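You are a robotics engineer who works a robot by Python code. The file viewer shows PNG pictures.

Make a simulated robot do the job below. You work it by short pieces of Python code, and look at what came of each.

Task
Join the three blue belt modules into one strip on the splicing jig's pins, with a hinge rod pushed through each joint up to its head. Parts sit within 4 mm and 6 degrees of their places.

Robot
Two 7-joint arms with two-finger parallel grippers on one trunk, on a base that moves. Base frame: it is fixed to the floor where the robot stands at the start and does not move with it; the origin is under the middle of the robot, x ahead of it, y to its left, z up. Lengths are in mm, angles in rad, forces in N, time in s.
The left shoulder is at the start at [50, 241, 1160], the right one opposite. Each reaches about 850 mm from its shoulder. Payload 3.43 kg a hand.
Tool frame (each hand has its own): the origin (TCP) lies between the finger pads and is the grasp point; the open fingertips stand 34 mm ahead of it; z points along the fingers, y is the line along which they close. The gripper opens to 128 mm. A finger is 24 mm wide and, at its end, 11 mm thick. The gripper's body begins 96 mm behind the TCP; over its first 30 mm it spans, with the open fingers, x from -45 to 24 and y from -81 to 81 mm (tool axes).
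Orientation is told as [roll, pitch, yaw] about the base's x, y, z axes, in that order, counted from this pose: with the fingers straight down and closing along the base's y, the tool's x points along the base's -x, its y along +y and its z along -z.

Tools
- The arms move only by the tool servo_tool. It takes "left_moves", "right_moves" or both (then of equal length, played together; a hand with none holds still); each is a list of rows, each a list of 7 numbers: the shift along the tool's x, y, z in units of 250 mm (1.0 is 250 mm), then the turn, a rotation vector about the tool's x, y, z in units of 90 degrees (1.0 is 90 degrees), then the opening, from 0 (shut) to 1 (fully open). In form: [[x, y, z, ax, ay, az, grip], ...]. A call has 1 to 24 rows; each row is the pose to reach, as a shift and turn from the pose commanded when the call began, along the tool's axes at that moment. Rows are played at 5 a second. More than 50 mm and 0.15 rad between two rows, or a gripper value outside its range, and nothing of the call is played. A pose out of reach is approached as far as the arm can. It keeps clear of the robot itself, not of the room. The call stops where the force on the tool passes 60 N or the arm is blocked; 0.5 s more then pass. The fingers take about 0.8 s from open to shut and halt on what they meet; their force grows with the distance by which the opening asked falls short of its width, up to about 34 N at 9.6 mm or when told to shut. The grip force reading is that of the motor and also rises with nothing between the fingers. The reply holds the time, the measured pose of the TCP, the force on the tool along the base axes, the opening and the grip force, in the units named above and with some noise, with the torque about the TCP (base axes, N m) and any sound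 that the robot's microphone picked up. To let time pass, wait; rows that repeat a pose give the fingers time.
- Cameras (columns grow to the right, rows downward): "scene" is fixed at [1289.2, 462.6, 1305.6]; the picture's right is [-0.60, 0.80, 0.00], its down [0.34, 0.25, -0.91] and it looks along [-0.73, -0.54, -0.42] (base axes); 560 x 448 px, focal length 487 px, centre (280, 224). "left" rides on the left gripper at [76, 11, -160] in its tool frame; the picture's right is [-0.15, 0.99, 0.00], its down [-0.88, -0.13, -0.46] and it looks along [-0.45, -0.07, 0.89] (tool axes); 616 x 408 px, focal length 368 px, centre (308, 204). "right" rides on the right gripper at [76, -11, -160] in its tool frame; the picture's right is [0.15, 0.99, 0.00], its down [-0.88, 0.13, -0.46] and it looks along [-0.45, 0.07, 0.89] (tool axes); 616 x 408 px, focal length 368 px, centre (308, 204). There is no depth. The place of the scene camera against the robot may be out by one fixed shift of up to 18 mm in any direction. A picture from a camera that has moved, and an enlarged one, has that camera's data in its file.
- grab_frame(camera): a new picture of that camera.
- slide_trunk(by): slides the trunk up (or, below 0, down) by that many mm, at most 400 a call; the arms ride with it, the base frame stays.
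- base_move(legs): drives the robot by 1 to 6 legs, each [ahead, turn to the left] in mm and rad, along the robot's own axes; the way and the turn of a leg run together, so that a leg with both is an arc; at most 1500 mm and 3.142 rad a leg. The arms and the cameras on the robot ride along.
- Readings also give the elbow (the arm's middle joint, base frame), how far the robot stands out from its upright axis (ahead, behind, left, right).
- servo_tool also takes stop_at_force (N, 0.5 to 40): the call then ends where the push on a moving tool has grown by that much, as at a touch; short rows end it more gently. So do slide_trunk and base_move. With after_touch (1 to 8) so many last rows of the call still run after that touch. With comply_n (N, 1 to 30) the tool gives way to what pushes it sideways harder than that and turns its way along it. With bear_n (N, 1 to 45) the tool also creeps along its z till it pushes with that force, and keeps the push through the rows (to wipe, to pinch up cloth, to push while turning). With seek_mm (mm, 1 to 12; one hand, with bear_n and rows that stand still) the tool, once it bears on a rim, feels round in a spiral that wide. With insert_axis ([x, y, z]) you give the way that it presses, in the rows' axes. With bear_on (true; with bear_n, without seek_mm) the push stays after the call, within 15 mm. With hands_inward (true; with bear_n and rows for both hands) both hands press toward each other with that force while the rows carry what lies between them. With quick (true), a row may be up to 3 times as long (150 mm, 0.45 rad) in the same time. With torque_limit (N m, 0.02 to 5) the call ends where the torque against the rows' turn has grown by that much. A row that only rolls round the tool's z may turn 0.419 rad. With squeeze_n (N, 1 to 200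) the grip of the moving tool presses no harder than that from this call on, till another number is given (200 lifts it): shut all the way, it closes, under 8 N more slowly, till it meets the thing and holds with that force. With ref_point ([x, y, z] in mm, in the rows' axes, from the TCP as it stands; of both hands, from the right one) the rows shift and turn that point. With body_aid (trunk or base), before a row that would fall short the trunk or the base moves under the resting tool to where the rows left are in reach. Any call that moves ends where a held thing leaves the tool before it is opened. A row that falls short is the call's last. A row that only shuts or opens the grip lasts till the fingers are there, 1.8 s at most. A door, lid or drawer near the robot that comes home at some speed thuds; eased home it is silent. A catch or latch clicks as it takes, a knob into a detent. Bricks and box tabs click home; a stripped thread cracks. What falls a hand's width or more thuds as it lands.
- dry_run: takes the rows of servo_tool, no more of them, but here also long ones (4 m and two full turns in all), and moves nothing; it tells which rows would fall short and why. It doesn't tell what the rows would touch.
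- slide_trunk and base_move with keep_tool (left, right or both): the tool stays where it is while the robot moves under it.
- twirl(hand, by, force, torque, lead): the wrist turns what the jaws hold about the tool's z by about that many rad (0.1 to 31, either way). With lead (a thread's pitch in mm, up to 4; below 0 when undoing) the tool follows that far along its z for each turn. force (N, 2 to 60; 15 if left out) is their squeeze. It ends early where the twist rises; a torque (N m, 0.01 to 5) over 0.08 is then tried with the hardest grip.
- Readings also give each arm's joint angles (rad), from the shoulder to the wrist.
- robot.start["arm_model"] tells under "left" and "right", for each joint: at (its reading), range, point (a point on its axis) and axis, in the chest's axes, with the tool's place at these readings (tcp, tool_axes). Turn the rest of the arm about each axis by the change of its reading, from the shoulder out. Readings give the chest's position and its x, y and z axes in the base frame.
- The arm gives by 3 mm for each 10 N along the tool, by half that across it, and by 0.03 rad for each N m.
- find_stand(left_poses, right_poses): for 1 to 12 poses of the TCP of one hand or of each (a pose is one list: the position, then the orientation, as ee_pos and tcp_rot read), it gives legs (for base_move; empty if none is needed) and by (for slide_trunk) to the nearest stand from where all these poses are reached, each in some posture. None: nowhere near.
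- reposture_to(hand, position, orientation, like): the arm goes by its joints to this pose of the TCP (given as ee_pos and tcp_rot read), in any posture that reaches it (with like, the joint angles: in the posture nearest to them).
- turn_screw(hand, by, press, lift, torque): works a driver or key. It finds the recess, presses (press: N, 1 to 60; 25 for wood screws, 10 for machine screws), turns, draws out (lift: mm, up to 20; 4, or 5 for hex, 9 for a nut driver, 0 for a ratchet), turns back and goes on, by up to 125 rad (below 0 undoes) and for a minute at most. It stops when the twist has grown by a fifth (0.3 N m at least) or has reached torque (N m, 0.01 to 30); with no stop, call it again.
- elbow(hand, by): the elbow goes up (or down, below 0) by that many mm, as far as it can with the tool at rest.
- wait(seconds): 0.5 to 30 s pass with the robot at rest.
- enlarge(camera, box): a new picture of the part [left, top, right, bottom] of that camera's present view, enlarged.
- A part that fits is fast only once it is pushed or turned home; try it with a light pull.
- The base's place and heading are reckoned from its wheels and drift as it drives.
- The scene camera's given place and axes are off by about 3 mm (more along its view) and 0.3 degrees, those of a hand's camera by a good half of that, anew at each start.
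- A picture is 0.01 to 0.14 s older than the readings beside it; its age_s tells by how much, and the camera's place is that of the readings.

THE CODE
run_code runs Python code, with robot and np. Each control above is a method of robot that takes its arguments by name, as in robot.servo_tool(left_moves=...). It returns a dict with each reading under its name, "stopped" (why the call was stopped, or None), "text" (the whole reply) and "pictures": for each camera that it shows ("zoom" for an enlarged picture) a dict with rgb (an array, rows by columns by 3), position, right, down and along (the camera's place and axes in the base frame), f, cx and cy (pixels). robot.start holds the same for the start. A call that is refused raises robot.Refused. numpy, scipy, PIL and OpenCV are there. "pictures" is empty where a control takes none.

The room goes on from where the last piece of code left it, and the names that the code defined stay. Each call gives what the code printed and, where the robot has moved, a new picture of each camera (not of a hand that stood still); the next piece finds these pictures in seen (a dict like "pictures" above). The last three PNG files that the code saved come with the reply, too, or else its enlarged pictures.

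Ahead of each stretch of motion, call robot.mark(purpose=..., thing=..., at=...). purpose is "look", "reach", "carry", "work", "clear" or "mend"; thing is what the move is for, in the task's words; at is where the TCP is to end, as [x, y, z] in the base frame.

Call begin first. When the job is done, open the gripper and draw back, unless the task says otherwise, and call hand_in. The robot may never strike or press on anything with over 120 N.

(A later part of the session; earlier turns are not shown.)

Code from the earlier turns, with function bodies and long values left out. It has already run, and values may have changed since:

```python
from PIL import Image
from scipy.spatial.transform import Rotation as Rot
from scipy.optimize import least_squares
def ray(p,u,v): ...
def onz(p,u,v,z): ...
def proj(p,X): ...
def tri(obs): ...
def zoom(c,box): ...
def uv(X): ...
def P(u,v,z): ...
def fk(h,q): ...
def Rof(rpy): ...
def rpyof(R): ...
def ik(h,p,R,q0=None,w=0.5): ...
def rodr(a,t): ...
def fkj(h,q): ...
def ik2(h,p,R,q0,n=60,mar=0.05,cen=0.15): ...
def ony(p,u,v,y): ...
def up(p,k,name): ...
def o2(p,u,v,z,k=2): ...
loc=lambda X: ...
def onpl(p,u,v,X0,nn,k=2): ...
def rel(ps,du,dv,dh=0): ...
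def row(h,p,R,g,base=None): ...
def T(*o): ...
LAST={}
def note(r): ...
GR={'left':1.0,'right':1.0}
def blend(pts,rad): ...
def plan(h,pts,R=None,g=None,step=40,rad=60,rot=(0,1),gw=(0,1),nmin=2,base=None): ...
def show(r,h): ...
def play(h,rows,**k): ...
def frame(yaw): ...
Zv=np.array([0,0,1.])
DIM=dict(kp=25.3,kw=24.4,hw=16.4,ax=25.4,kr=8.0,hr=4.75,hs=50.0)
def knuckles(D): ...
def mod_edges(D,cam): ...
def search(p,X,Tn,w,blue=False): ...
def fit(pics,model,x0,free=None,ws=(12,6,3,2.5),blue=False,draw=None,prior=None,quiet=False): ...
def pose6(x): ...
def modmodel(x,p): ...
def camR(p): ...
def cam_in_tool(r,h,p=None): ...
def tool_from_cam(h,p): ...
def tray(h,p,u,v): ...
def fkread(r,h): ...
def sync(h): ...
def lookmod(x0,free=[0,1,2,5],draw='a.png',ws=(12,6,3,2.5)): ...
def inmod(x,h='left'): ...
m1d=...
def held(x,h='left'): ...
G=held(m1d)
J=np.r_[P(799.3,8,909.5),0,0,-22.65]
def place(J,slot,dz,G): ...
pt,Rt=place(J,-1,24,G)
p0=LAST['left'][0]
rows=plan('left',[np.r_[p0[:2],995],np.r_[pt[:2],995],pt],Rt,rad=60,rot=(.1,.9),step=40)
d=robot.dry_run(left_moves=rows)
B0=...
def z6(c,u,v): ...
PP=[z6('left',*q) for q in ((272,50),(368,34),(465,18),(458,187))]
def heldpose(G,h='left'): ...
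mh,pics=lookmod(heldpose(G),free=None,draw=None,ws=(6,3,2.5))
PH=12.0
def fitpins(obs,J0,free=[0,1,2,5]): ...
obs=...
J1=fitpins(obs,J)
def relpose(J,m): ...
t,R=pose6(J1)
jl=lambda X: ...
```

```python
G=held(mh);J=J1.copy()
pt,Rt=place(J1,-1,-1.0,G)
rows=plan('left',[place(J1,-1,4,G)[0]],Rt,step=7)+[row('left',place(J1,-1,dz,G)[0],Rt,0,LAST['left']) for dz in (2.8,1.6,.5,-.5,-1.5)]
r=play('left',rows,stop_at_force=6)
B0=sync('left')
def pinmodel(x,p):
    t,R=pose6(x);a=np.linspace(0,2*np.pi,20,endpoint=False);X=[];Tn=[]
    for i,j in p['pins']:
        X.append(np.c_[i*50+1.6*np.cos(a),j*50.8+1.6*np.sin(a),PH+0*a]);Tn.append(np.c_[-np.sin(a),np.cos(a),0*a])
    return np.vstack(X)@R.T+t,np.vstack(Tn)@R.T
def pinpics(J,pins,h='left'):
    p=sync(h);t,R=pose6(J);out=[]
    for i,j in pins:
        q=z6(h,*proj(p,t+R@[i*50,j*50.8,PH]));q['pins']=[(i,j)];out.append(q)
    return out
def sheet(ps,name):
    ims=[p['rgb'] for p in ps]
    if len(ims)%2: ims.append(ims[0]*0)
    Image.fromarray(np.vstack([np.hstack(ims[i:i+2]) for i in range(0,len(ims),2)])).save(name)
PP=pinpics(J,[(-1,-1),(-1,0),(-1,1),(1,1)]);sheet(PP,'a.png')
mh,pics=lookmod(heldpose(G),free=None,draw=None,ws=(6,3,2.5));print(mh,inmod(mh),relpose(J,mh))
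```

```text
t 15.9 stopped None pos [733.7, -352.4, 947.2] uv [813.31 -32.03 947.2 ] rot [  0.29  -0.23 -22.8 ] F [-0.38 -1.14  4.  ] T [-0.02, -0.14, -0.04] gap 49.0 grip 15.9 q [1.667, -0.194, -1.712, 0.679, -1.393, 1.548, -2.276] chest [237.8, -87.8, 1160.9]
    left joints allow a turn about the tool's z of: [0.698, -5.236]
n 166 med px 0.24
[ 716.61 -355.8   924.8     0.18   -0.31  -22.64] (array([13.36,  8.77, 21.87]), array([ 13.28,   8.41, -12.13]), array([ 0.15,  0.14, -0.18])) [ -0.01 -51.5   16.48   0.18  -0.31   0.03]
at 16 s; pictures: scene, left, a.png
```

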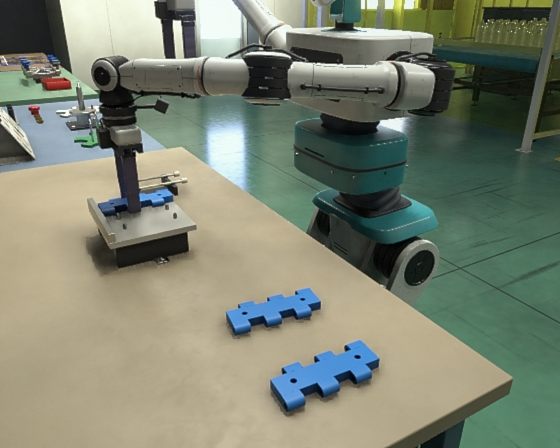

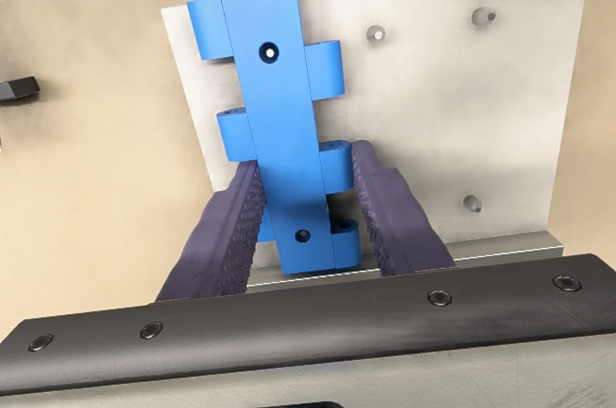

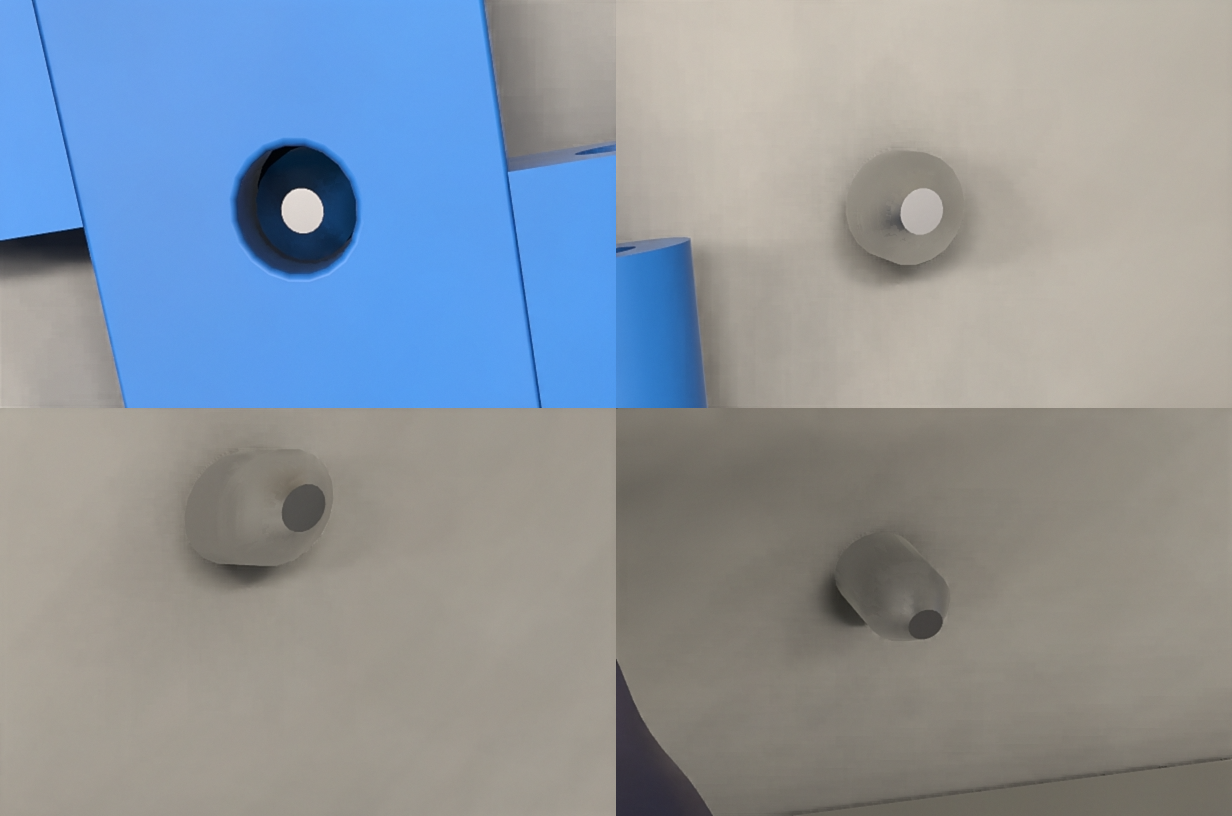

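```python
obs=[(PP[0],(302.5,211),(-1,-1)),(PP[1],(922.3-616,211.7),(-1,0)),(PP[2],(303.7,508.5-408),(-1,1)),(PP[3],(926-616,625-408),(1,1))]
J2=fitpins(obs,J,list(range(6)));print(J2,relpose(J2,mh))
J2=fit(PP,pinmodel,J2,ws=(4,3));print(J2,relpose(J2,mh))
S1=zoom('scene',[80,175,200,271])
# second module, from the earlier left picture, corrected by the offset found at the first
c2=np.array(P(694.4,368.5,864))+np.array([-1.6,2.6,0]);y2=np.radians(-29.8);e2,n2=frame(y2)
AL=np.radians(8.0)
def tiltgrasp(depth,al=AL):
    # tool pose in the module frame; depth = fingertip below the top on the flat side
    yt=np.array([0,np.cos(al),-np.sin(al)]);zt=np.array([0,-np.sin(al),-np.cos(al)])
    A=np.array([12.7,-16.4,0]);Bc=np.array([12.7,25.4,-8])+8*yt
    w=(Bc-A)@yt;tip=A+yt*w/2+zt*depth
    print('width',w,'past knuckle contact',depth-(Bc-A)@zt,'lowest finger point over bottom, shut/open 58',(tip+yt*(w/2+11))[2]+16,(tip+yt*(29+11))[2]+16,'rest height',depth-((np.array([12.7,-25.4,-8])-A)@zt-8))
    return tip-34*zt+.45*yt,Rof([-al,0,0])
for al in (6,7,8):
    for dp in (5,6): tiltgrasp(dp,np.radians(al))
```

```text
res [ 0.08  0.08 -0.   -0.02  0.   -0.12 -0.1   0.09]
[ 736.56 -308.95  909.21   -0.24   -0.29  -22.68] [ -0.26 -50.98  15.37   0.42  -0.03   0.03]
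n 80 med px 0.23
[ 736.53 -308.95  909.16   -0.19   -0.23  -22.66] [ -0.27 -50.96  15.47   0.37  -0.08   0.02]
width 50.40724293253505 past knuckle contact 1.4131146016417286 lowest finger point over bottom, shut/open 58 4.6085857859172705 4.211756171803906 rest height 4.103068667644932
width 50.40724293253505 past knuckle contact 2.4131146016417286 lowest finger point over bottom, shut/open 58 3.614063890548998 3.217234276435633 rest height 5.103068667644932
width 50.46338388584843 past knuckle contact 2.1537693412045886 lowest finger point over bottom, shut/open 58 3.5467670041665205 3.0875257755023675 rest height 3.9628066962230974
width 50.46338388584843 past knuckle contact 3.1537693412045886 lowest finger point over bottom, shut/open 58 2.554220852525198 2.094979623861045 rest height 4.9628066962230974
width 50.506590081078166 past knuckle contact 2.895291070198172 lowest finger point over bottom, shut/open 58 2.4885967852288964 1.9671562376382639 rest height 3.825297541426849
width 50.506590081078166 past knuckle contact 3.895291070198172 lowest finger point over bottom, shut/open 58 1.4983287164873254 0.9768881688966928 rest height 4.825297541426849
at 16 s; pictures: 119_zoom.png
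```

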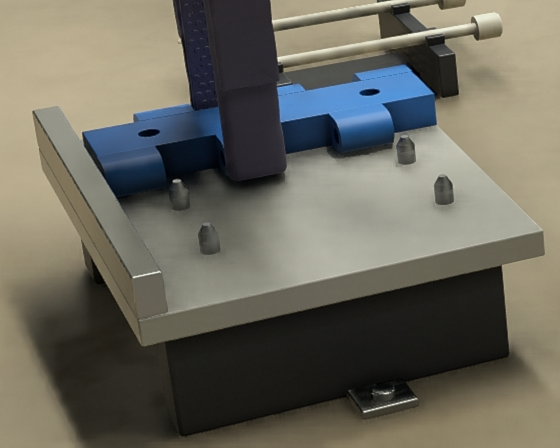

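```python
PH=12.5;J=(J1+J2)/2;J[2]-=.5;J[3:5]=0
AL=np.radians(7.5);GT=tiltgrasp(5.2,AL)
def at_mod(m,G,dz=0):
    t,R=pose6(m);return t+R@G[0]+Zv*dz,R@G[1]
m2=np.r_[c2,0,0,-29.8]
sync('left');p0=LAST['left'][0];pt,Rt=at_mod(m2,GT,24)
GR['left']=59/128
rows=plan('left',[np.r_[p0[:2],1000],np.r_[pt[:2],990],pt],Rt,rad=45,rot=(.12,.8),step=42)
d=robot.dry_run(left_moves=rows+[row('left',*at_mod(m2,GT),GR['left'],LAST['left'])]);print(len(rows),d['text'])
if 'every row' in d['text']:
    robot.mark(purpose='clear',thing='first blue belt module',at=list(p0))
    r=play('left',[[0,0,0,0,0,0,59/128]])
    robot.mark(purpose='reach',thing='second blue belt module',at=list(at_mod(m2,GT)[0]))
    r=play('left',rows)
    m2b,pics=lookmod(m2,ws=(20,12,6,3,2.5));print(m2b,inmod(m2b),GT[0])
```

```text
width 50.48660474318568 past knuckle contact 2.7244359438076717 lowest finger point over bottom, shut/open 58 2.8188743311887983 2.3285268944307127 rest height 4.0937053790290525
18 every row is in reach
t 17.1 stopped None pos [733.9, -352.4, 947.2] uv [813.5  -31.95 947.2 ] rot [  0.17  -0.11 -22.8 ] F [ 1.06 -0.19  0.4 ] T [-0.01, 0.01, 0.0] gap 58.7 grip 0.2 q [1.667, -0.192, -1.71, 0.681, -1.393, 1.548, -2.276] chest [238.1, -87.9, 1160.8]
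    left_mean force: [0.01, -0.03, 0.3]
    right_mean force: [-0.23, 0.27, -0.05]
    left joints allow a turn about the tool's z of: [0.698, -5.236]
t 21.2 stopped None pos [797.0, 69.6, 907.5] uv [703.81 380.4  907.5 ] rot [ -7.62   0.17 -29.68] F [ 0.25 -0.33 -0.2 ] T [0.0, -0.07, 0.02] gap 58.7 grip 0.0 q [1.655, 1.182, -1.726, 1.684, -1.422, 1.442, -2.772] chest [238.7, -87.7, 1157.5]
    left joints allow a turn about the tool's z of: [0.175, -5.76]
n 185 med px 0.25
[782.56  64.35 863.56   0.     0.   -29.7 ] (array([10.86, 12.02, 43.56]), array([10.79,  7.03,  9.92]), array([-7.67,  0.14,  0.13])) [12.7  12.83 25.2 ]
at 21 s; pictures: scene, left, a.png
```

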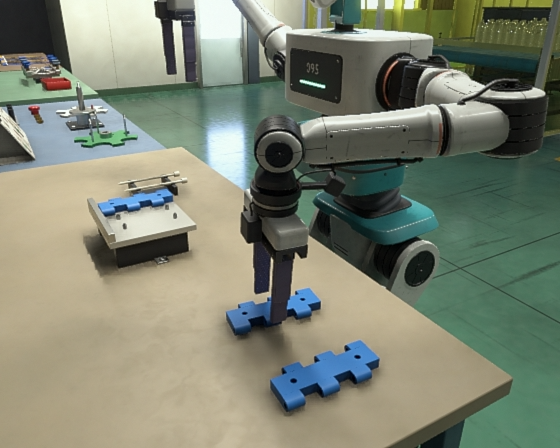

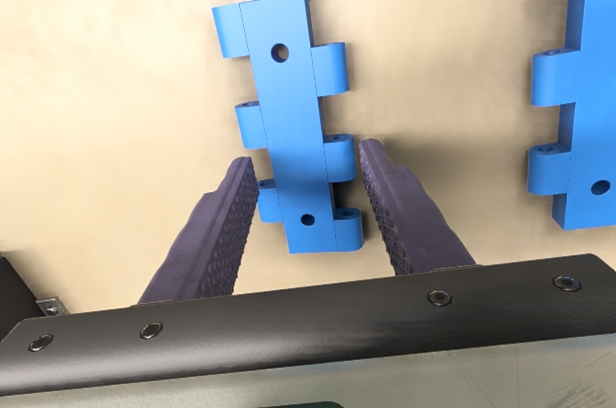

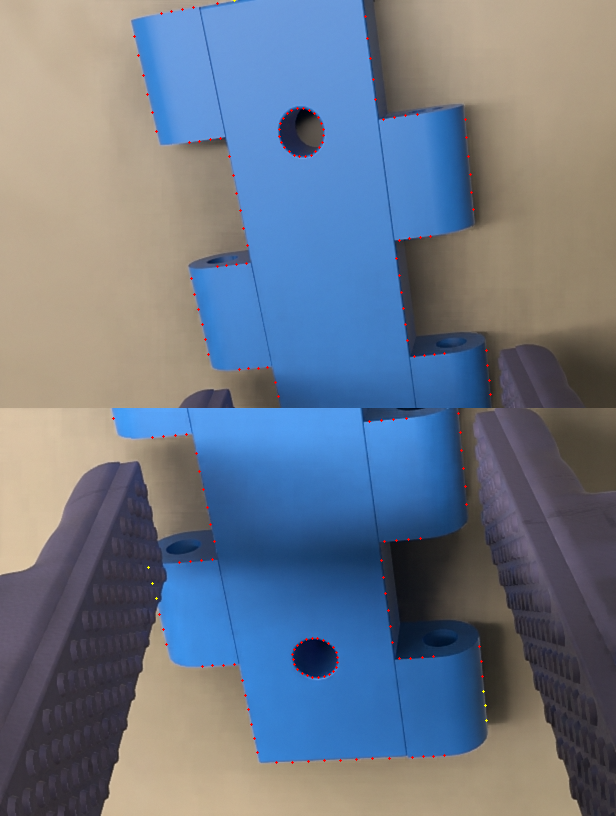

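```python
M3pic=sync('left')
pt,Rt=at_mod(m2b,GT);e2,n2=frame(np.radians(m2b[5]));pt=pt-0.3*e2
r=play('left',plan('left',[pt+Zv*11,pt],None,step=7,rad=3),stop_at_force=5)
m2c,pics=lookmod(m2b);im=inmod(m2c);print(m2c,im,GT[0])
if r['stopped'] is None and abs(im[1][0]-12.7)<1.0 and abs(im[0][2]-GT[0][2])<0.8 and abs(im[0][1]-GT[0][1])<1.5:
    r=play('left',[[0,0,0,0,0,0,0]],squeeze_n=14)
    m2d,pics=lookmod(m2c,free=None);print(m2d,inmod(m2d))
```

```text
t 22.4 stopped None pos [799.5, 69.7, 890.4] uv [706.06 381.49 890.4 ] rot [ -7.62   0.17 -29.68] F [-0.17  0.14  0.7 ] T [-0.01, -0.03, 0.01] gap 58.7 grip 0.1 q [1.618, 1.171, -1.737, 1.67, -1.438, 1.401, -2.779] chest [238.7, -87.6, 1157.5]
    left joints allow a turn about the tool's z of: [0.175, -5.76]
n 166 med px 0.26
[781.88  65.44 865.98   0.     0.   -29.77] (array([12.82, 12.51, 25.71]), array([12.75,  7.55, -7.93]), array([-7.63,  0.14,  0.21])) [12.7  12.83 25.2 ]
t 23.3 stopped None pos [799.5, 69.7, 890.3] uv [706.06 381.49 890.3 ] rot [ -7.62   0.17 -29.68] F [-0.39  0.16 -0.2 ] T [-0.06, 0.02, 0.03] gap 49.7 grip 9.2 q [1.618, 1.171, -1.737, 1.67, -1.438, 1.401, -2.78] chest [238.8, -87.7, 1157.5]
    left_mean force: [-0.02, -0.06, 0.24]
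    right_mean force: [0.24, 0.08, 0.27]
    left joints allow a turn about the tool's z of: [0.175, -5.76]
n 162 med px 0.23
[781.61  65.02 865.96   0.44  -0.09 -29.75] (array([12.85, 13.18, 25.6 ]), array([12.73,  7.96, -8.  ]), array([-8.07,  0.24,  0.17]))
at 23 s; pictures: scene, left, a.png
```

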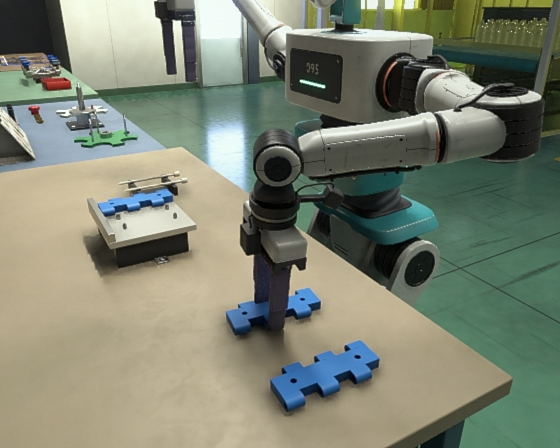

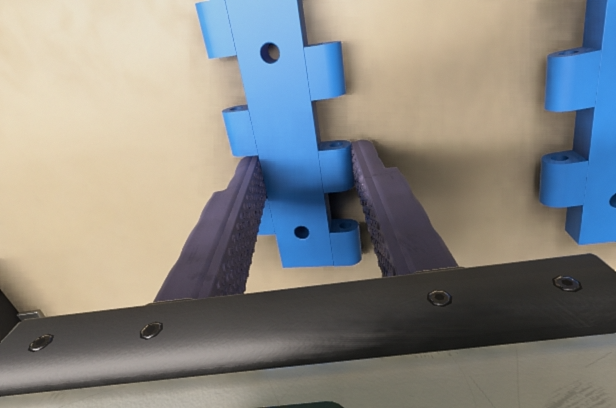

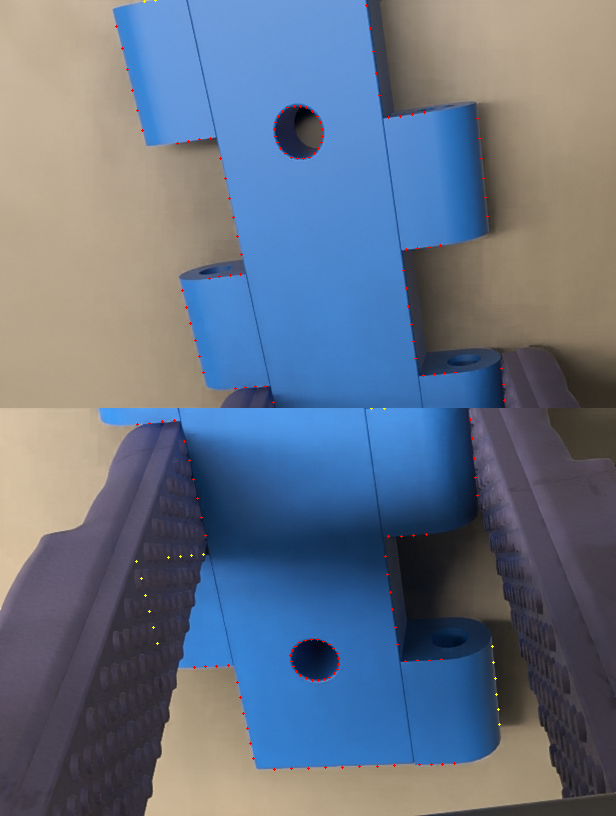

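```python
M3z=zoom('left',[400,120,616,263])
h3=onz(M3pic,600.5,188,m2b[2]);e3,n3=frame(np.radians(-25.2))
m3=fit([M3pic],modmodel,np.r_[h3-50*e3,0,0,-25.2],free=[0,1,5],blue=True,ws=(5,3,2));print('m3',m3)
G=held(m2d);p0=LAST['left'][0]
robot.mark(purpose='carry',thing='second blue belt module',at=list(place(J,0,4,G)[0]))
r=play('left',plan('left',[p0+Zv*20],None,step=14))
mh,pics=lookmod(m2d+np.r_[0,0,20,0,0,0],free=None,draw=None);im=inmod(mh);print(mh,im)
if np.abs(im[0]-G[0]).max()<0.8 and r['left_grip_force']>8:
    G=held(mh);p0=LAST['left'][0];pt,Rt=place(J,0,27,G)
    rows=plan('left',[np.r_[p0[:2],1000],np.r_[pt[:2],1000],pt],Rt,rad=70,rot=(.1,.9),step=40)
    d=robot.dry_run(left_moves=rows);print(len(rows),d['text'])
    if 'every row' in d['text']:
        r=play('left',rows)
        B0=sync('left');up(B0,2,'a.png')
```

```text
n 76 med px 0.23
m3 [854.12 208.14 863.56   0.     0.   -25.05]
t 24.1 stopped None pos [799.8, 69.1, 910.8] uv [706.58 381.06 910.8 ] rot [ -7.62   0.11 -29.62] F [-0.09 -0.04 -1.6 ] T [0.01, -0.04, -0.03] gap 49.6 grip 12.7 q [1.649, 1.176, -1.712, 1.676, -1.422, 1.45, -2.773] chest [238.8, -87.7, 1157.5]
    left joints allow a turn about the tool's z of: [0.175, -5.76]
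n 160 med px 0.24
[781.59  66.41 884.55   0.4    0.09 -29.83] (array([12.84, 13.15, 25.52]), array([12.78,  7.91, -8.08]), array([-8.12,  0.13,  0.18]))
16 every row is in reach
t 27.7 stopped None pos [755.0, -303.7, 978.4] uv [813.52  21.12 978.4 ] rot [ -8.14  -0.06 -22.4 ] F [-0.39  0.16 -0.6 ] T [0.0, -0.02, -0.02] gap 49.6 grip 13.3 q [1.702, 0.12, -1.63, 1.023, -1.351, 1.489, -2.232] chest [237.7, -87.4, 1160.1]
    left joints allow a turn about the tool's z of: [0.698, -5.585]
at 28 s; pictures: scene, left, a.png
```

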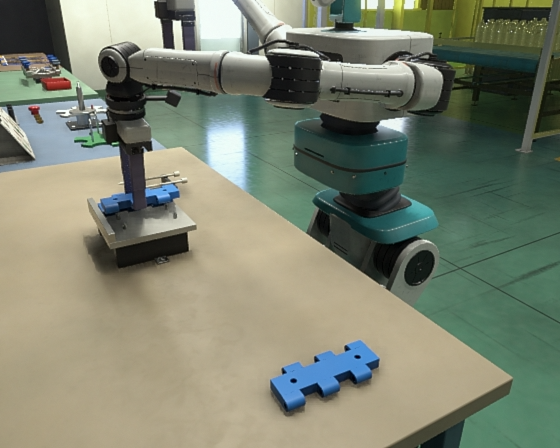

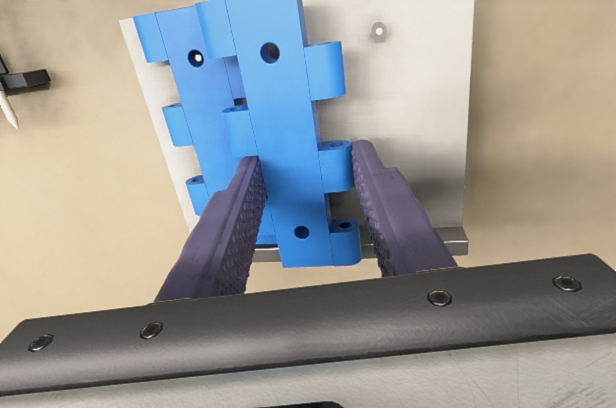

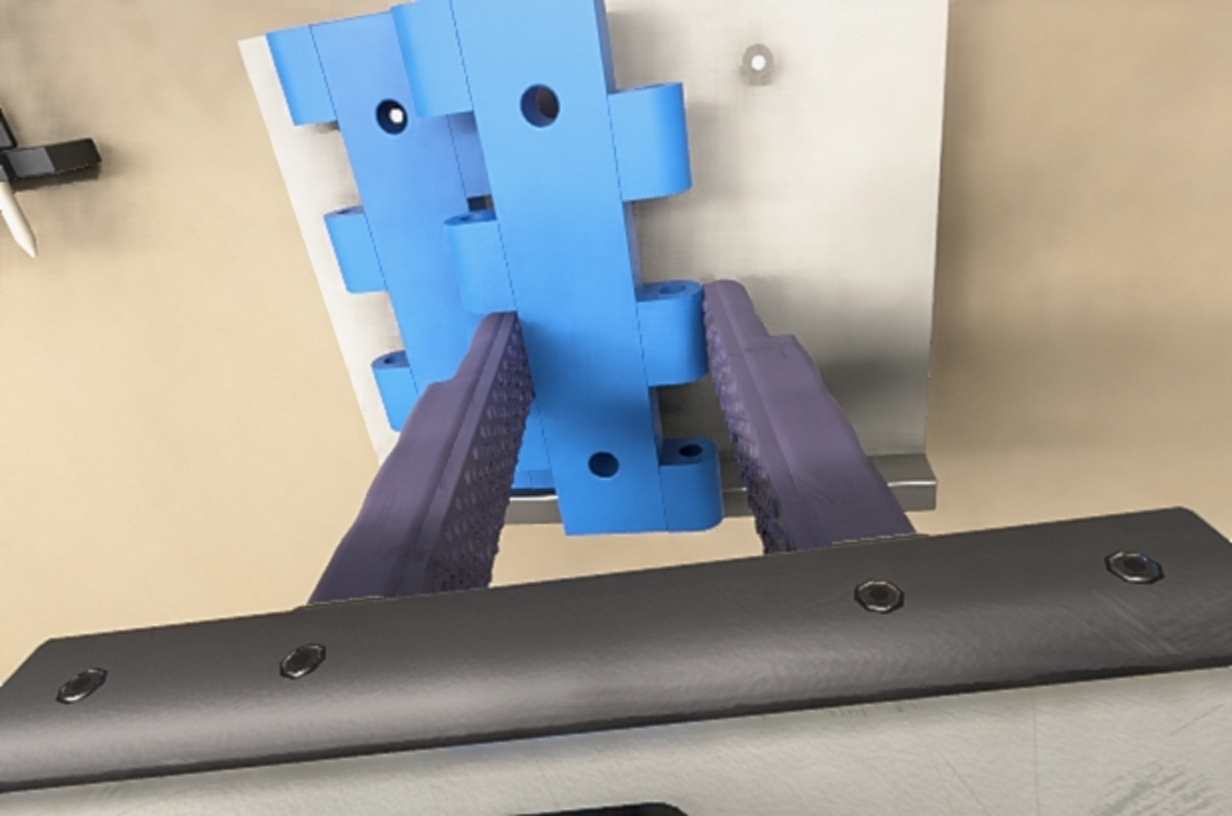

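```python
def hitbox(o,X,t,R,lo,hi):
    a=R.T@(o-t);b=(X-t)@R;d=b-a;d[np.abs(d)<1e-9]=1e-9
    t1=(np.array(lo)-a)/d;t2=(np.array(hi)-a)/d
    tn=np.minimum(t1,t2).max(1);tf=np.maximum(t1,t2).min(1)
    return (tn<tf)&(tn<1)&(tf>0)
def modboxes(m,mg=1.0):
    t,R=pose6(m);B=[(t,R,(-75.7-mg,-16.4-mg,-16),(75.7+mg,16.4+mg,0))]
    for x,s in knuckles(DIM): B.append((t,R,(x-12.2-mg,min(0,s*(33.4+mg)),-16),(x+12.2+mg,max(0,s*(33.4+mg)),0)))
    return B
def fingerboxes(h,gap,mg=1.0):
    t,R=LAST[h];B=[(t,R,(-45,-90,-126),(26,90,-95))]
    for s in (-1,1):
        for z0,z1,thk in ((-96,-8,17),(-8,34.5,11)):
            a,b=s*(gap/2-mg)-.45,s*(gap/2+thk+mg)-.45;B.append((t,R,(-12-mg,min(a,b),z0),(12+mg,max(a,b),z1)))
    return B
OCC=[]
_search=search
def search(p,X,Tn,w,blue=False):
    q,nn,ok=_search(p,X,Tn,w,blue)
    for b in OCC: ok&=~hitbox(p['position'],X,*b)
    return q,nn,ok
def jigmodel(x,p):
    if 'pins' in p: return pinmodel(x,p)
    t,R=pose6(x);e=np.linspace(-70,70,20);W=x[6]
    X=np.vstack([np.c_[e,0*e+s*W,0*e] for s in (-1,1)]);return X@R.T+t,np.tile(R[:,0],(len(X),1))
def survey(G,nb,pins,gap,J0):
    global OCC
    p=sync('left');OCC=fingerboxes('left',gap)
    mh,pics=lookmod(heldpose(G),free=None,draw=None,ws=(6,3,2.5));print('in hand',inmod(mh))
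    OCC=[];PP=pinpics(J0,pins);Jx=fit(PP,pinmodel,J0,free=[0,1],ws=(25,12,6),quiet=True)
    OCC=fingerboxes('left',gap)+modboxes(mh)
    W=zoom('left',[60,0,500,291])
    Jx=fit(PP+[W],jigmodel,np.r_[Jx,100],free=[0,1,2,5,6],ws=(6,4,3));print('jig',Jx)
    t,R=pose6(Jx);m0=np.r_[t+R@[0,nb*50.8,16],Jx[3:6]]
    mn,pics=lookmod(m0,ws=(6,3,2.5))
    print('held in jig',relpose(Jx,mh),'neighbour in jig',relpose(Jx,mn),'held in neighbour',relpose(mn,mh));OCC=[]
    return mh,Jx[:6],mn
mh,Jx,mn=survey(G,-1,[(-1,-1),(-1,1)],49.6,J)
```

```text
n 151 med px 0.24
in hand (array([12.87, 13.1 , 25.54]), array([12.74,  7.9 , -8.06]), array([-8.04,  0.24,  0.14]))
n 75 med px 0.24
jig [ 736.8  -308.35  909.37    0.      0.    -22.61   99.79]
n 89 med px 0.22
held in jig [ 0.78 -0.9  43.5  -0.08 -0.14  0.14] neighbour in jig [  0.02 -50.59  16.56   0.     0.    -0.08] held in neighbour [ 0.7  49.69 26.94 -0.08 -0.14  0.22]
at 28 s; pictures: a.png
```

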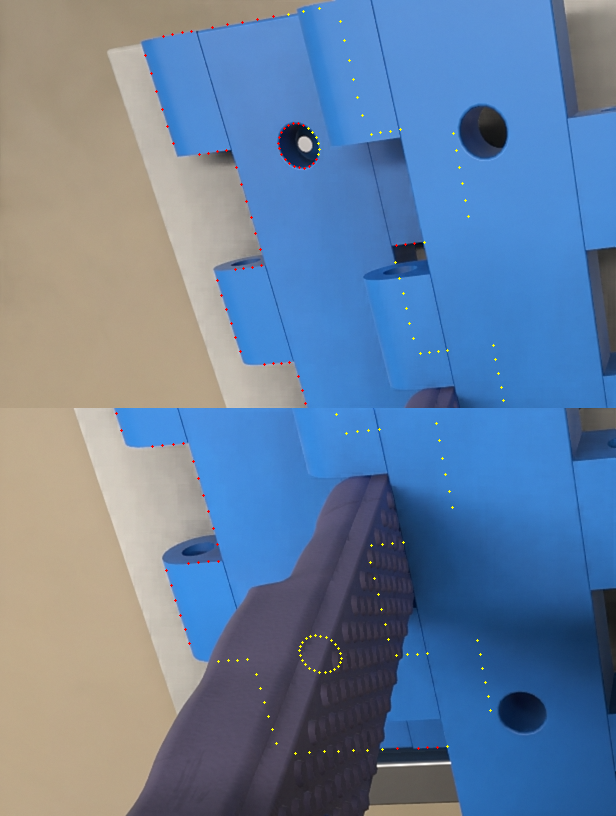

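```python
G=held(mh);Jt=Jx.copy();Jt[2]=mn[2]-16;ej,nj=frame(np.radians(Jx[5]))
Jt[:3]+=-0.1*ej+0.1*nj
pa,Rt=place(Jt,0,20,G);pb,_=place(Jt,0,4.2,G)
r=play('left',plan('left',[pa,pb],Rt,step=5,rad=2,rot=(0,.35)),stop_at_force=4)
mh,Jx,mn=survey(G,-1,[(-1,-1),(-1,1)],49.6,J)
```

```text
t 29.4 stopped None pos [753.4, -301.4, 955.3] uv [811.14  22.6  955.3 ] rot [ -8.25  -0.06 -22.4 ] F [-0.18 -0.84 -0.9 ] T [-0.05, -0.02, 0.02] gap 49.6 grip 13.0 q [1.665, 0.131, -1.644, 1.044, -1.372, 1.452, -2.227] chest [237.7, -87.3, 1160.1]
    left joints allow a turn about the tool's z of: [0.698, -5.585]
n 153 med px 0.24
in hand (array([12.99, 13.04, 25.6 ]), array([12.69,  7.98, -8.02]), array([-7.79,  0.54,  0.09]))
n 78 med px 0.26
jig [ 736.42 -309.55  907.5     0.      0.    -22.65   99.84]
n 96 med px 0.26
held in jig [ 0.22  0.53 20.97 -0.31 -0.61  0.18] neighbour in jig [  0.04 -50.6   16.67   0.     0.    -0.18] held in neighbour [ 0.03 51.13  4.3  -0.31 -0.61  0.35]
at 29 s; pictures: scene, left, a.png
```

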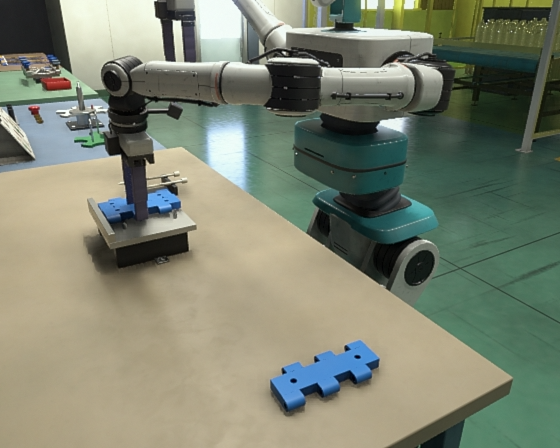

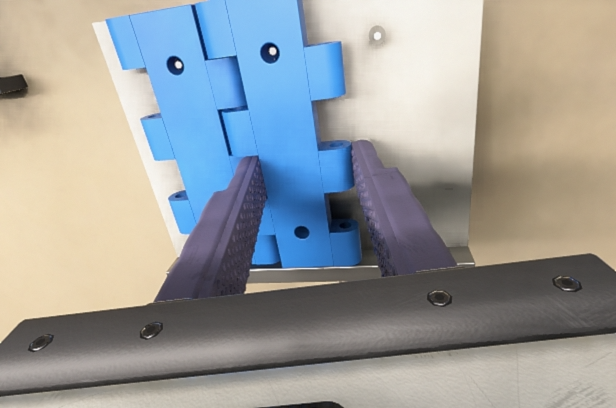

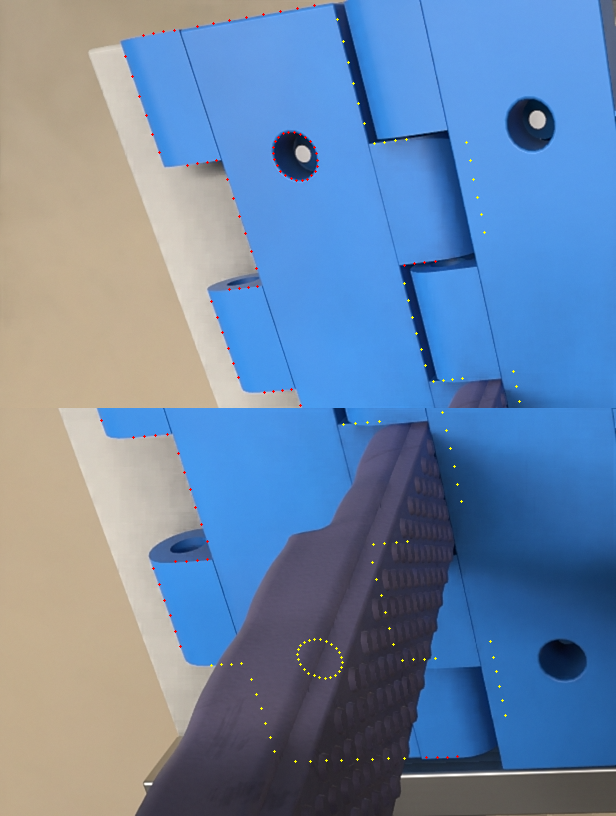

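```python
robot.mark(purpose='clear',thing='second blue belt module',at=list(LAST['left'][0]))
r=play('left',[[0,0,0,0,0,0,59/128]])
def seated(slot,pins,J0,gap=58.7):
    global OCC
    sync('left');OCC=[];PP=pinpics(J0,pins);Jx=fit(PP,pinmodel,J0,free=[0,1],ws=(25,12,6),quiet=True)
    OCC=fingerboxes('left',gap);W=zoom('left',[20,0,500,318])
    Jx=fit(PP+[W],jigmodel,np.r_[Jx,100],free=[0,1,2,5,6],ws=(6,4,3));print('jig',Jx)
    t,R=pose6(Jx);out=[]
    for s in (slot-1,slot):
        mn,pics=lookmod(np.r_[t+R@[0,s*50.8,16.5],Jx[3:6]],free=None if s==slot else [0,1,2,5],ws=(8,5,3,2.5));print(s,relpose(Jx,mn));out.append(mn)
    OCC=[];return Jx,out
Jx,ms=seated(0,[(-1,-1),(-1,1)],J)
S1=zoom('scene',[80,175,200,271]);up(S1,2,'b.png')
```

```text
t 30.4 stopped None pos [753.5, -301.4, 955.4] uv [811.23  22.64 955.4 ] rot [ -8.25  -0.06 -22.4 ] F [ 1.07 -0.95 -0.3 ] T [0.02, -0.01, -0.02] gap 58.6 grip 0.0 q [1.665, 0.131, -1.644, 1.044, -1.372, 1.452, -2.229] chest [237.7, -87.3, 1160.1]
    left_mean force: [0.07, -0.01, -0.38]
    right_mean force: [0.14, 0.24, 0.14]
    left joints allow a turn about the tool's z of: [0.698, -5.585]
n 75 med px 0.25
jig [ 736.37 -309.59  907.47    0.      0.    -22.65   99.85]
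n 121 med px 0.26
-1 [  0.03 -51.43  16.5    0.     0.    -0.13]
n 171 med px 0.24
0 [ 0.44 -0.37 16.41  0.28 -0.32  0.28]
at 30 s; pictures: scene, left, a.png, b.png
```

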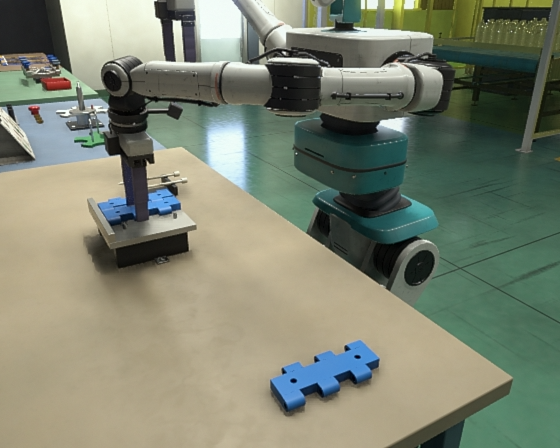

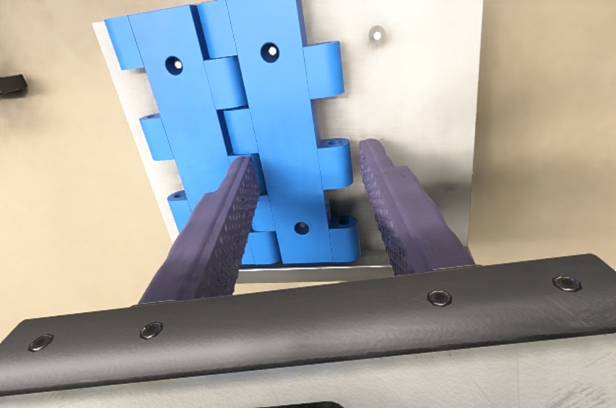

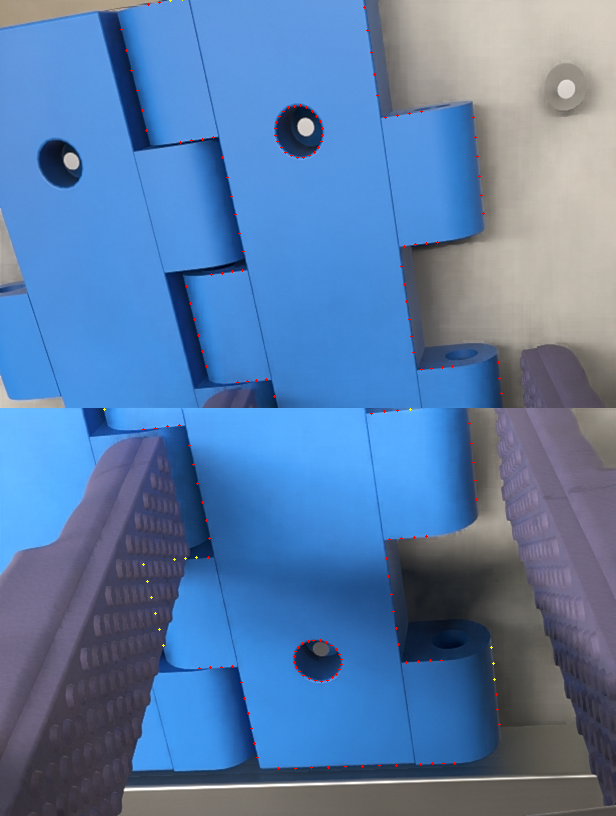

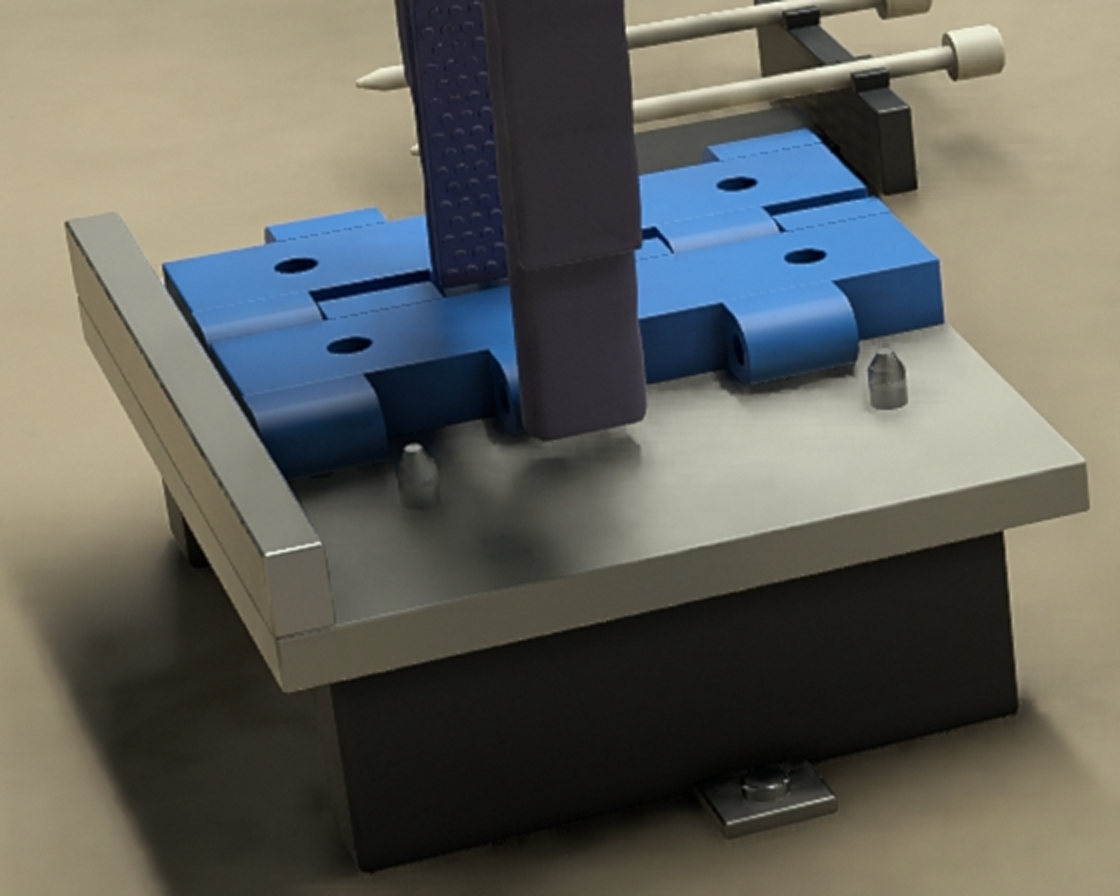

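```python
PH=12.0;J=np.array([736.55,-308.8,908.8,0,0,-22.65])
sync('left');p0=LAST['left'][0];m3[2]=864.5;pt,Rt=at_mod(m3,GT,24)
rows=plan('left',[np.r_[p0[:2],1005],np.r_[pt[:2],985],pt],Rt,rad=45,rot=(.12,.8),step=44)
d=robot.dry_run(left_moves=rows+[row('left',*at_mod(m3,GT),GR['left'],LAST['left'])]);print(len(rows),d['text'])
if 'every row' in d['text']:
    robot.mark(purpose='reach',thing='third blue belt module',at=list(at_mod(m3,GT)[0]))
    r=play('left',rows)
    sync('left');OCC=fingerboxes('left',58.7)
    m3b,pics=lookmod(m3,ws=(20,12,6,3,2.5));print(m3b,inmod(m3b),GT[0])
```

```text
20 left hand would fall short: row 16, 17, 18, 19, 20, 21 (row 16: joint 7 at its end (1 is at the shoulder); short by 30.0 mm and 0.0 rad; another posture of the arm reaches the last pose; with body_aid the robot looks for a place from which the rows are in reach)
at 30 s; pictures: scene
```

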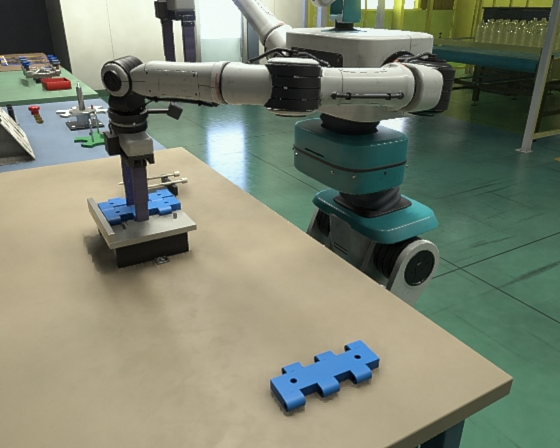

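```python
def tochest(r,p,R,dz=0):
    A=Rot.from_matrix(np.array(r['chest axes']).T).as_matrix();return A.T@(np.array(p)-np.array(r['chest position'])-Zv*dz),A.T@R
def family(h,p,R,q0,j=2,rngs=None):
    for v in rngs:
        def f(q):
            x,Rq,_,_=fkj(h,q);return np.r_[x-p,200*Rot.from_matrix(Rq@R.T).as_rotvec(),200*(q[j]-v)]
        s=least_squares(f,q0);q0=s.x
        print('  ',s.x,'err',round(np.linalg.norm(s.fun),1),'elbow',fkj(h,s.x)[2][3])
print(r['left_elbow'])
for dz in (0,):
    print(dz);family('left',*tochest(r,*at_mod(m3,GT),dz),np.array([1.6,1.2,-1.7,1.5,-1.4,1.4,-2.9]),rngs=np.arange(-1.1,-2.6,-.2))
```

```text
[670.4, 12.7, 1186.3]
0
   [ 1.16  1.22 -1.1   1.22 -1.6   1.61 -3.21] err 0.0 elbow [167.84 525.51 -41.55]
   [ 1.29  1.23 -1.3   1.22 -1.53  1.56 -3.21] err 0.0 elbow [167.75 527.21 -27.82]
   [ 1.43  1.24 -1.5   1.22 -1.46  1.51 -3.21] err 0.0 elbow [168.34 527.94 -14.86]
   [ 1.57  1.24 -1.7   1.22 -1.39  1.46 -3.22] err 0.0 elbow [169.54 527.81  -2.13]
   [ 1.71  1.23 -1.9   1.22 -1.33  1.42 -3.23] err 0.0 elbow [171.42 526.82  10.86]
   [ 1.85  1.21 -2.1   1.22 -1.25  1.36 -3.24] err 0.0 elbow [174.17 524.78  24.66]
   [ 1.97  1.17 -2.3   1.22 -1.16  1.31 -3.27] err 0.0 elbow [178.14 521.27  39.79]
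   [ 2.08  1.12 -2.5   1.22 -1.05  1.25 -3.3 ] err 0.0 elbow [183.91 515.59  56.78]
at 30 s; pictures: none, as the robot has not moved
```

```python
def lookmod(x0,free=[0,1,2,5],draw='a.png',ws=(12,6,3,2.5)):
    p=sync('left');t,R=pose6(x0);pics=[];fl=np.sign(-(R.T@(p['position']-t))[0])
    for s in (-1,1):
        a=proj(p,t+R@[s*fl*40,0,0]);hh=82 if s<0 else 66
        top=int(np.clip(a[1]-hh,0,408-2*hh));l=int(np.clip(a[0]-hh*1.51,0,616-3.02*hh))
        pics.append(zoom('left',[l,top,l+int(3.02*hh),top+2*hh]))
    return fit(pics,modmodel,x0,free=free,blue=True,draw=draw,ws=ws),pics
GT2=(GT[0]-0.9*np.array([0,np.cos(AL),-np.sin(AL)]),GT[1]@np.diag([-1.,-1,1]))
sync('left');p0,R0_=LAST['left'];pt,Rt=at_mod(m3,GT2,26)
rows=plan('left',[np.r_[p0[:2],1005],np.r_[pt[:2],985],pt],Rt,rad=45,nmin=24)
full=np.array(rows[-1][3:6]);w=np.r_[0,.5,np.ones(21),.5];w=np.cumsum(w)/w.sum()
for a,b in zip(rows,w): a[3:6]=[float(x) for x in full*b]
print(full*np.pi/2)
d=robot.dry_run(left_moves=rows);print(len(rows),d['text'])
d2=robot.dry_run(left_moves=rows[1::2]+[row('left',*q,GR['left'],LAST['left']) for q in (at_mod(m3,GT2),at_mod(m3,GT2,110),place(J,1,40,GT2),place(J,1,4,GT2))]);print(d2['text'])
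if 'every row' in d['text'] and 'every row' in d2['text']:
    robot.mark(purpose='reach',thing='third blue belt module',at=list(at_mod(m3,GT2)[0]))
    r=play('left',rows)
    sync('left');OCC=fingerboxes('left',58.7)
    m3b,pics=lookmod(m3,ws=(20,12,6,3,2.5));print(m3b,inmod(m3b),GT2[0])
```

```text
[-0.01 -0.02 -3.1 ]
24 every row is in reach
every row is in reach
t 35.7 stopped None pos [872.3, 212.8, 916.8] uv [716.04 541.73 916.8 ] rot [  7.51   0.   154.7 ] F [-0.21 -0.53  0.3 ] T [0.01, -0.04, 0.0] gap 58.6 grip 0.1 q [1.801, 1.225, -1.932, 1.218, -1.318, 1.475, -0.084] chest [237.5, -87.2, 1159.8]
    left joints allow a turn about the tool's z of: [2.793, -3.142]
n 180 med px 0.25
[853.39 209.32 865.07   0.     0.   -25.26] (array([14.82, 10.9 , 52.15]), array([14.78,  6.87, 18.39]), array([  7.56,  -0.06, 179.91])) [12.7  11.94 25.32]
at 36 s; pictures: scene, left, a.png
```

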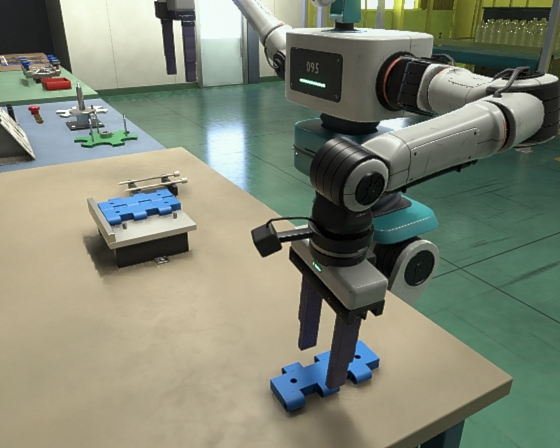

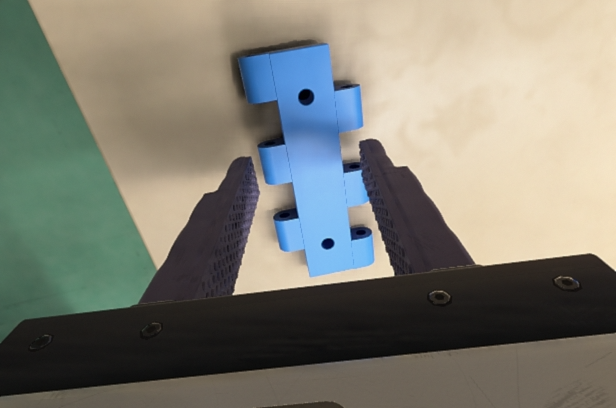

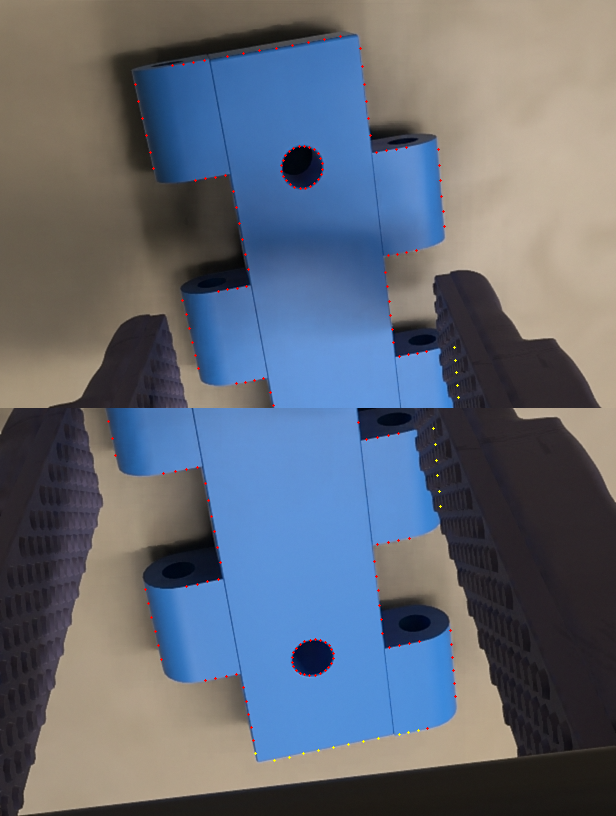

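```python
pt,Rt=at_mod(m3b,GT2)
r=play('left',plan('left',[pt+Zv*13,pt],None,step=7,rad=3),stop_at_force=5)
sync('left');OCC=fingerboxes('left',58.7)
m3c,pics=lookmod(m3b);im=inmod(m3c);print(m3c,im,GT2[0])
if r['stopped'] is None and abs(im[1][0]-12.7)<1.0 and abs(im[0][2]-GT2[0][2])<0.8 and abs(im[0][1]-GT2[0][1])<1.5:
    r=play('left',[[0,0,0,0,0,0,0]],squeeze_n=14)
    sync('left');OCC=fingerboxes('left',49.6)
    m3d,pics=lookmod(m3c,free=None);print(m3d,inmod(m3d))
```

```text
t 37.3 stopped None pos [871.0, 214.7, 891.3] uv [714.1  542.96 891.3 ] rot [  7.51   0.   154.7 ] F [-0.04  0.09  0.  ] T [-0.01, 0.01, 0.03] gap 58.6 grip 0.1 q [1.74, 1.225, -1.939, 1.213, -1.311, 1.41, -0.096] chest [237.7, -87.3, 1159.7]
    left joints allow a turn about the tool's z of: [2.793, -3.142]
n 155 med px 0.24
[853.69 209.86 863.66   0.     0.   -25.2 ] (array([13.44, 11.62, 25.42]), array([13.41,  7.6 , -8.35]), array([  7.55,  -0.03, 179.92])) [12.7  11.94 25.32]
t 38.2 stopped None pos [871.1, 214.6, 891.2] uv [714.23 542.91 891.2 ] rot [  7.51   0.   154.7 ] F [-0.21  0.24  0.3 ] T [0.0, 0.07, 0.02] gap 49.8 grip 12.6 q [1.74, 1.223, -1.939, 1.213, -1.311, 1.41, -0.096] chest [237.6, -87.3, 1159.7]
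    left_mean force: [-0.02, -0.14, -0.07]
    right_mean force: [0.17, -0.01, 0.0]
    left joints allow a turn about the tool's z of: [2.793, -3.142]
n 130 med px 0.21
[853.16 209.5  863.1    0.28   0.45 -25.39] (array([13.57, 12.29, 26.02]), array([13.83,  8.11, -7.72]), array([   7.82,    0.43, -179.9 ]))
at 38 s; pictures: scene, left, a.png
```

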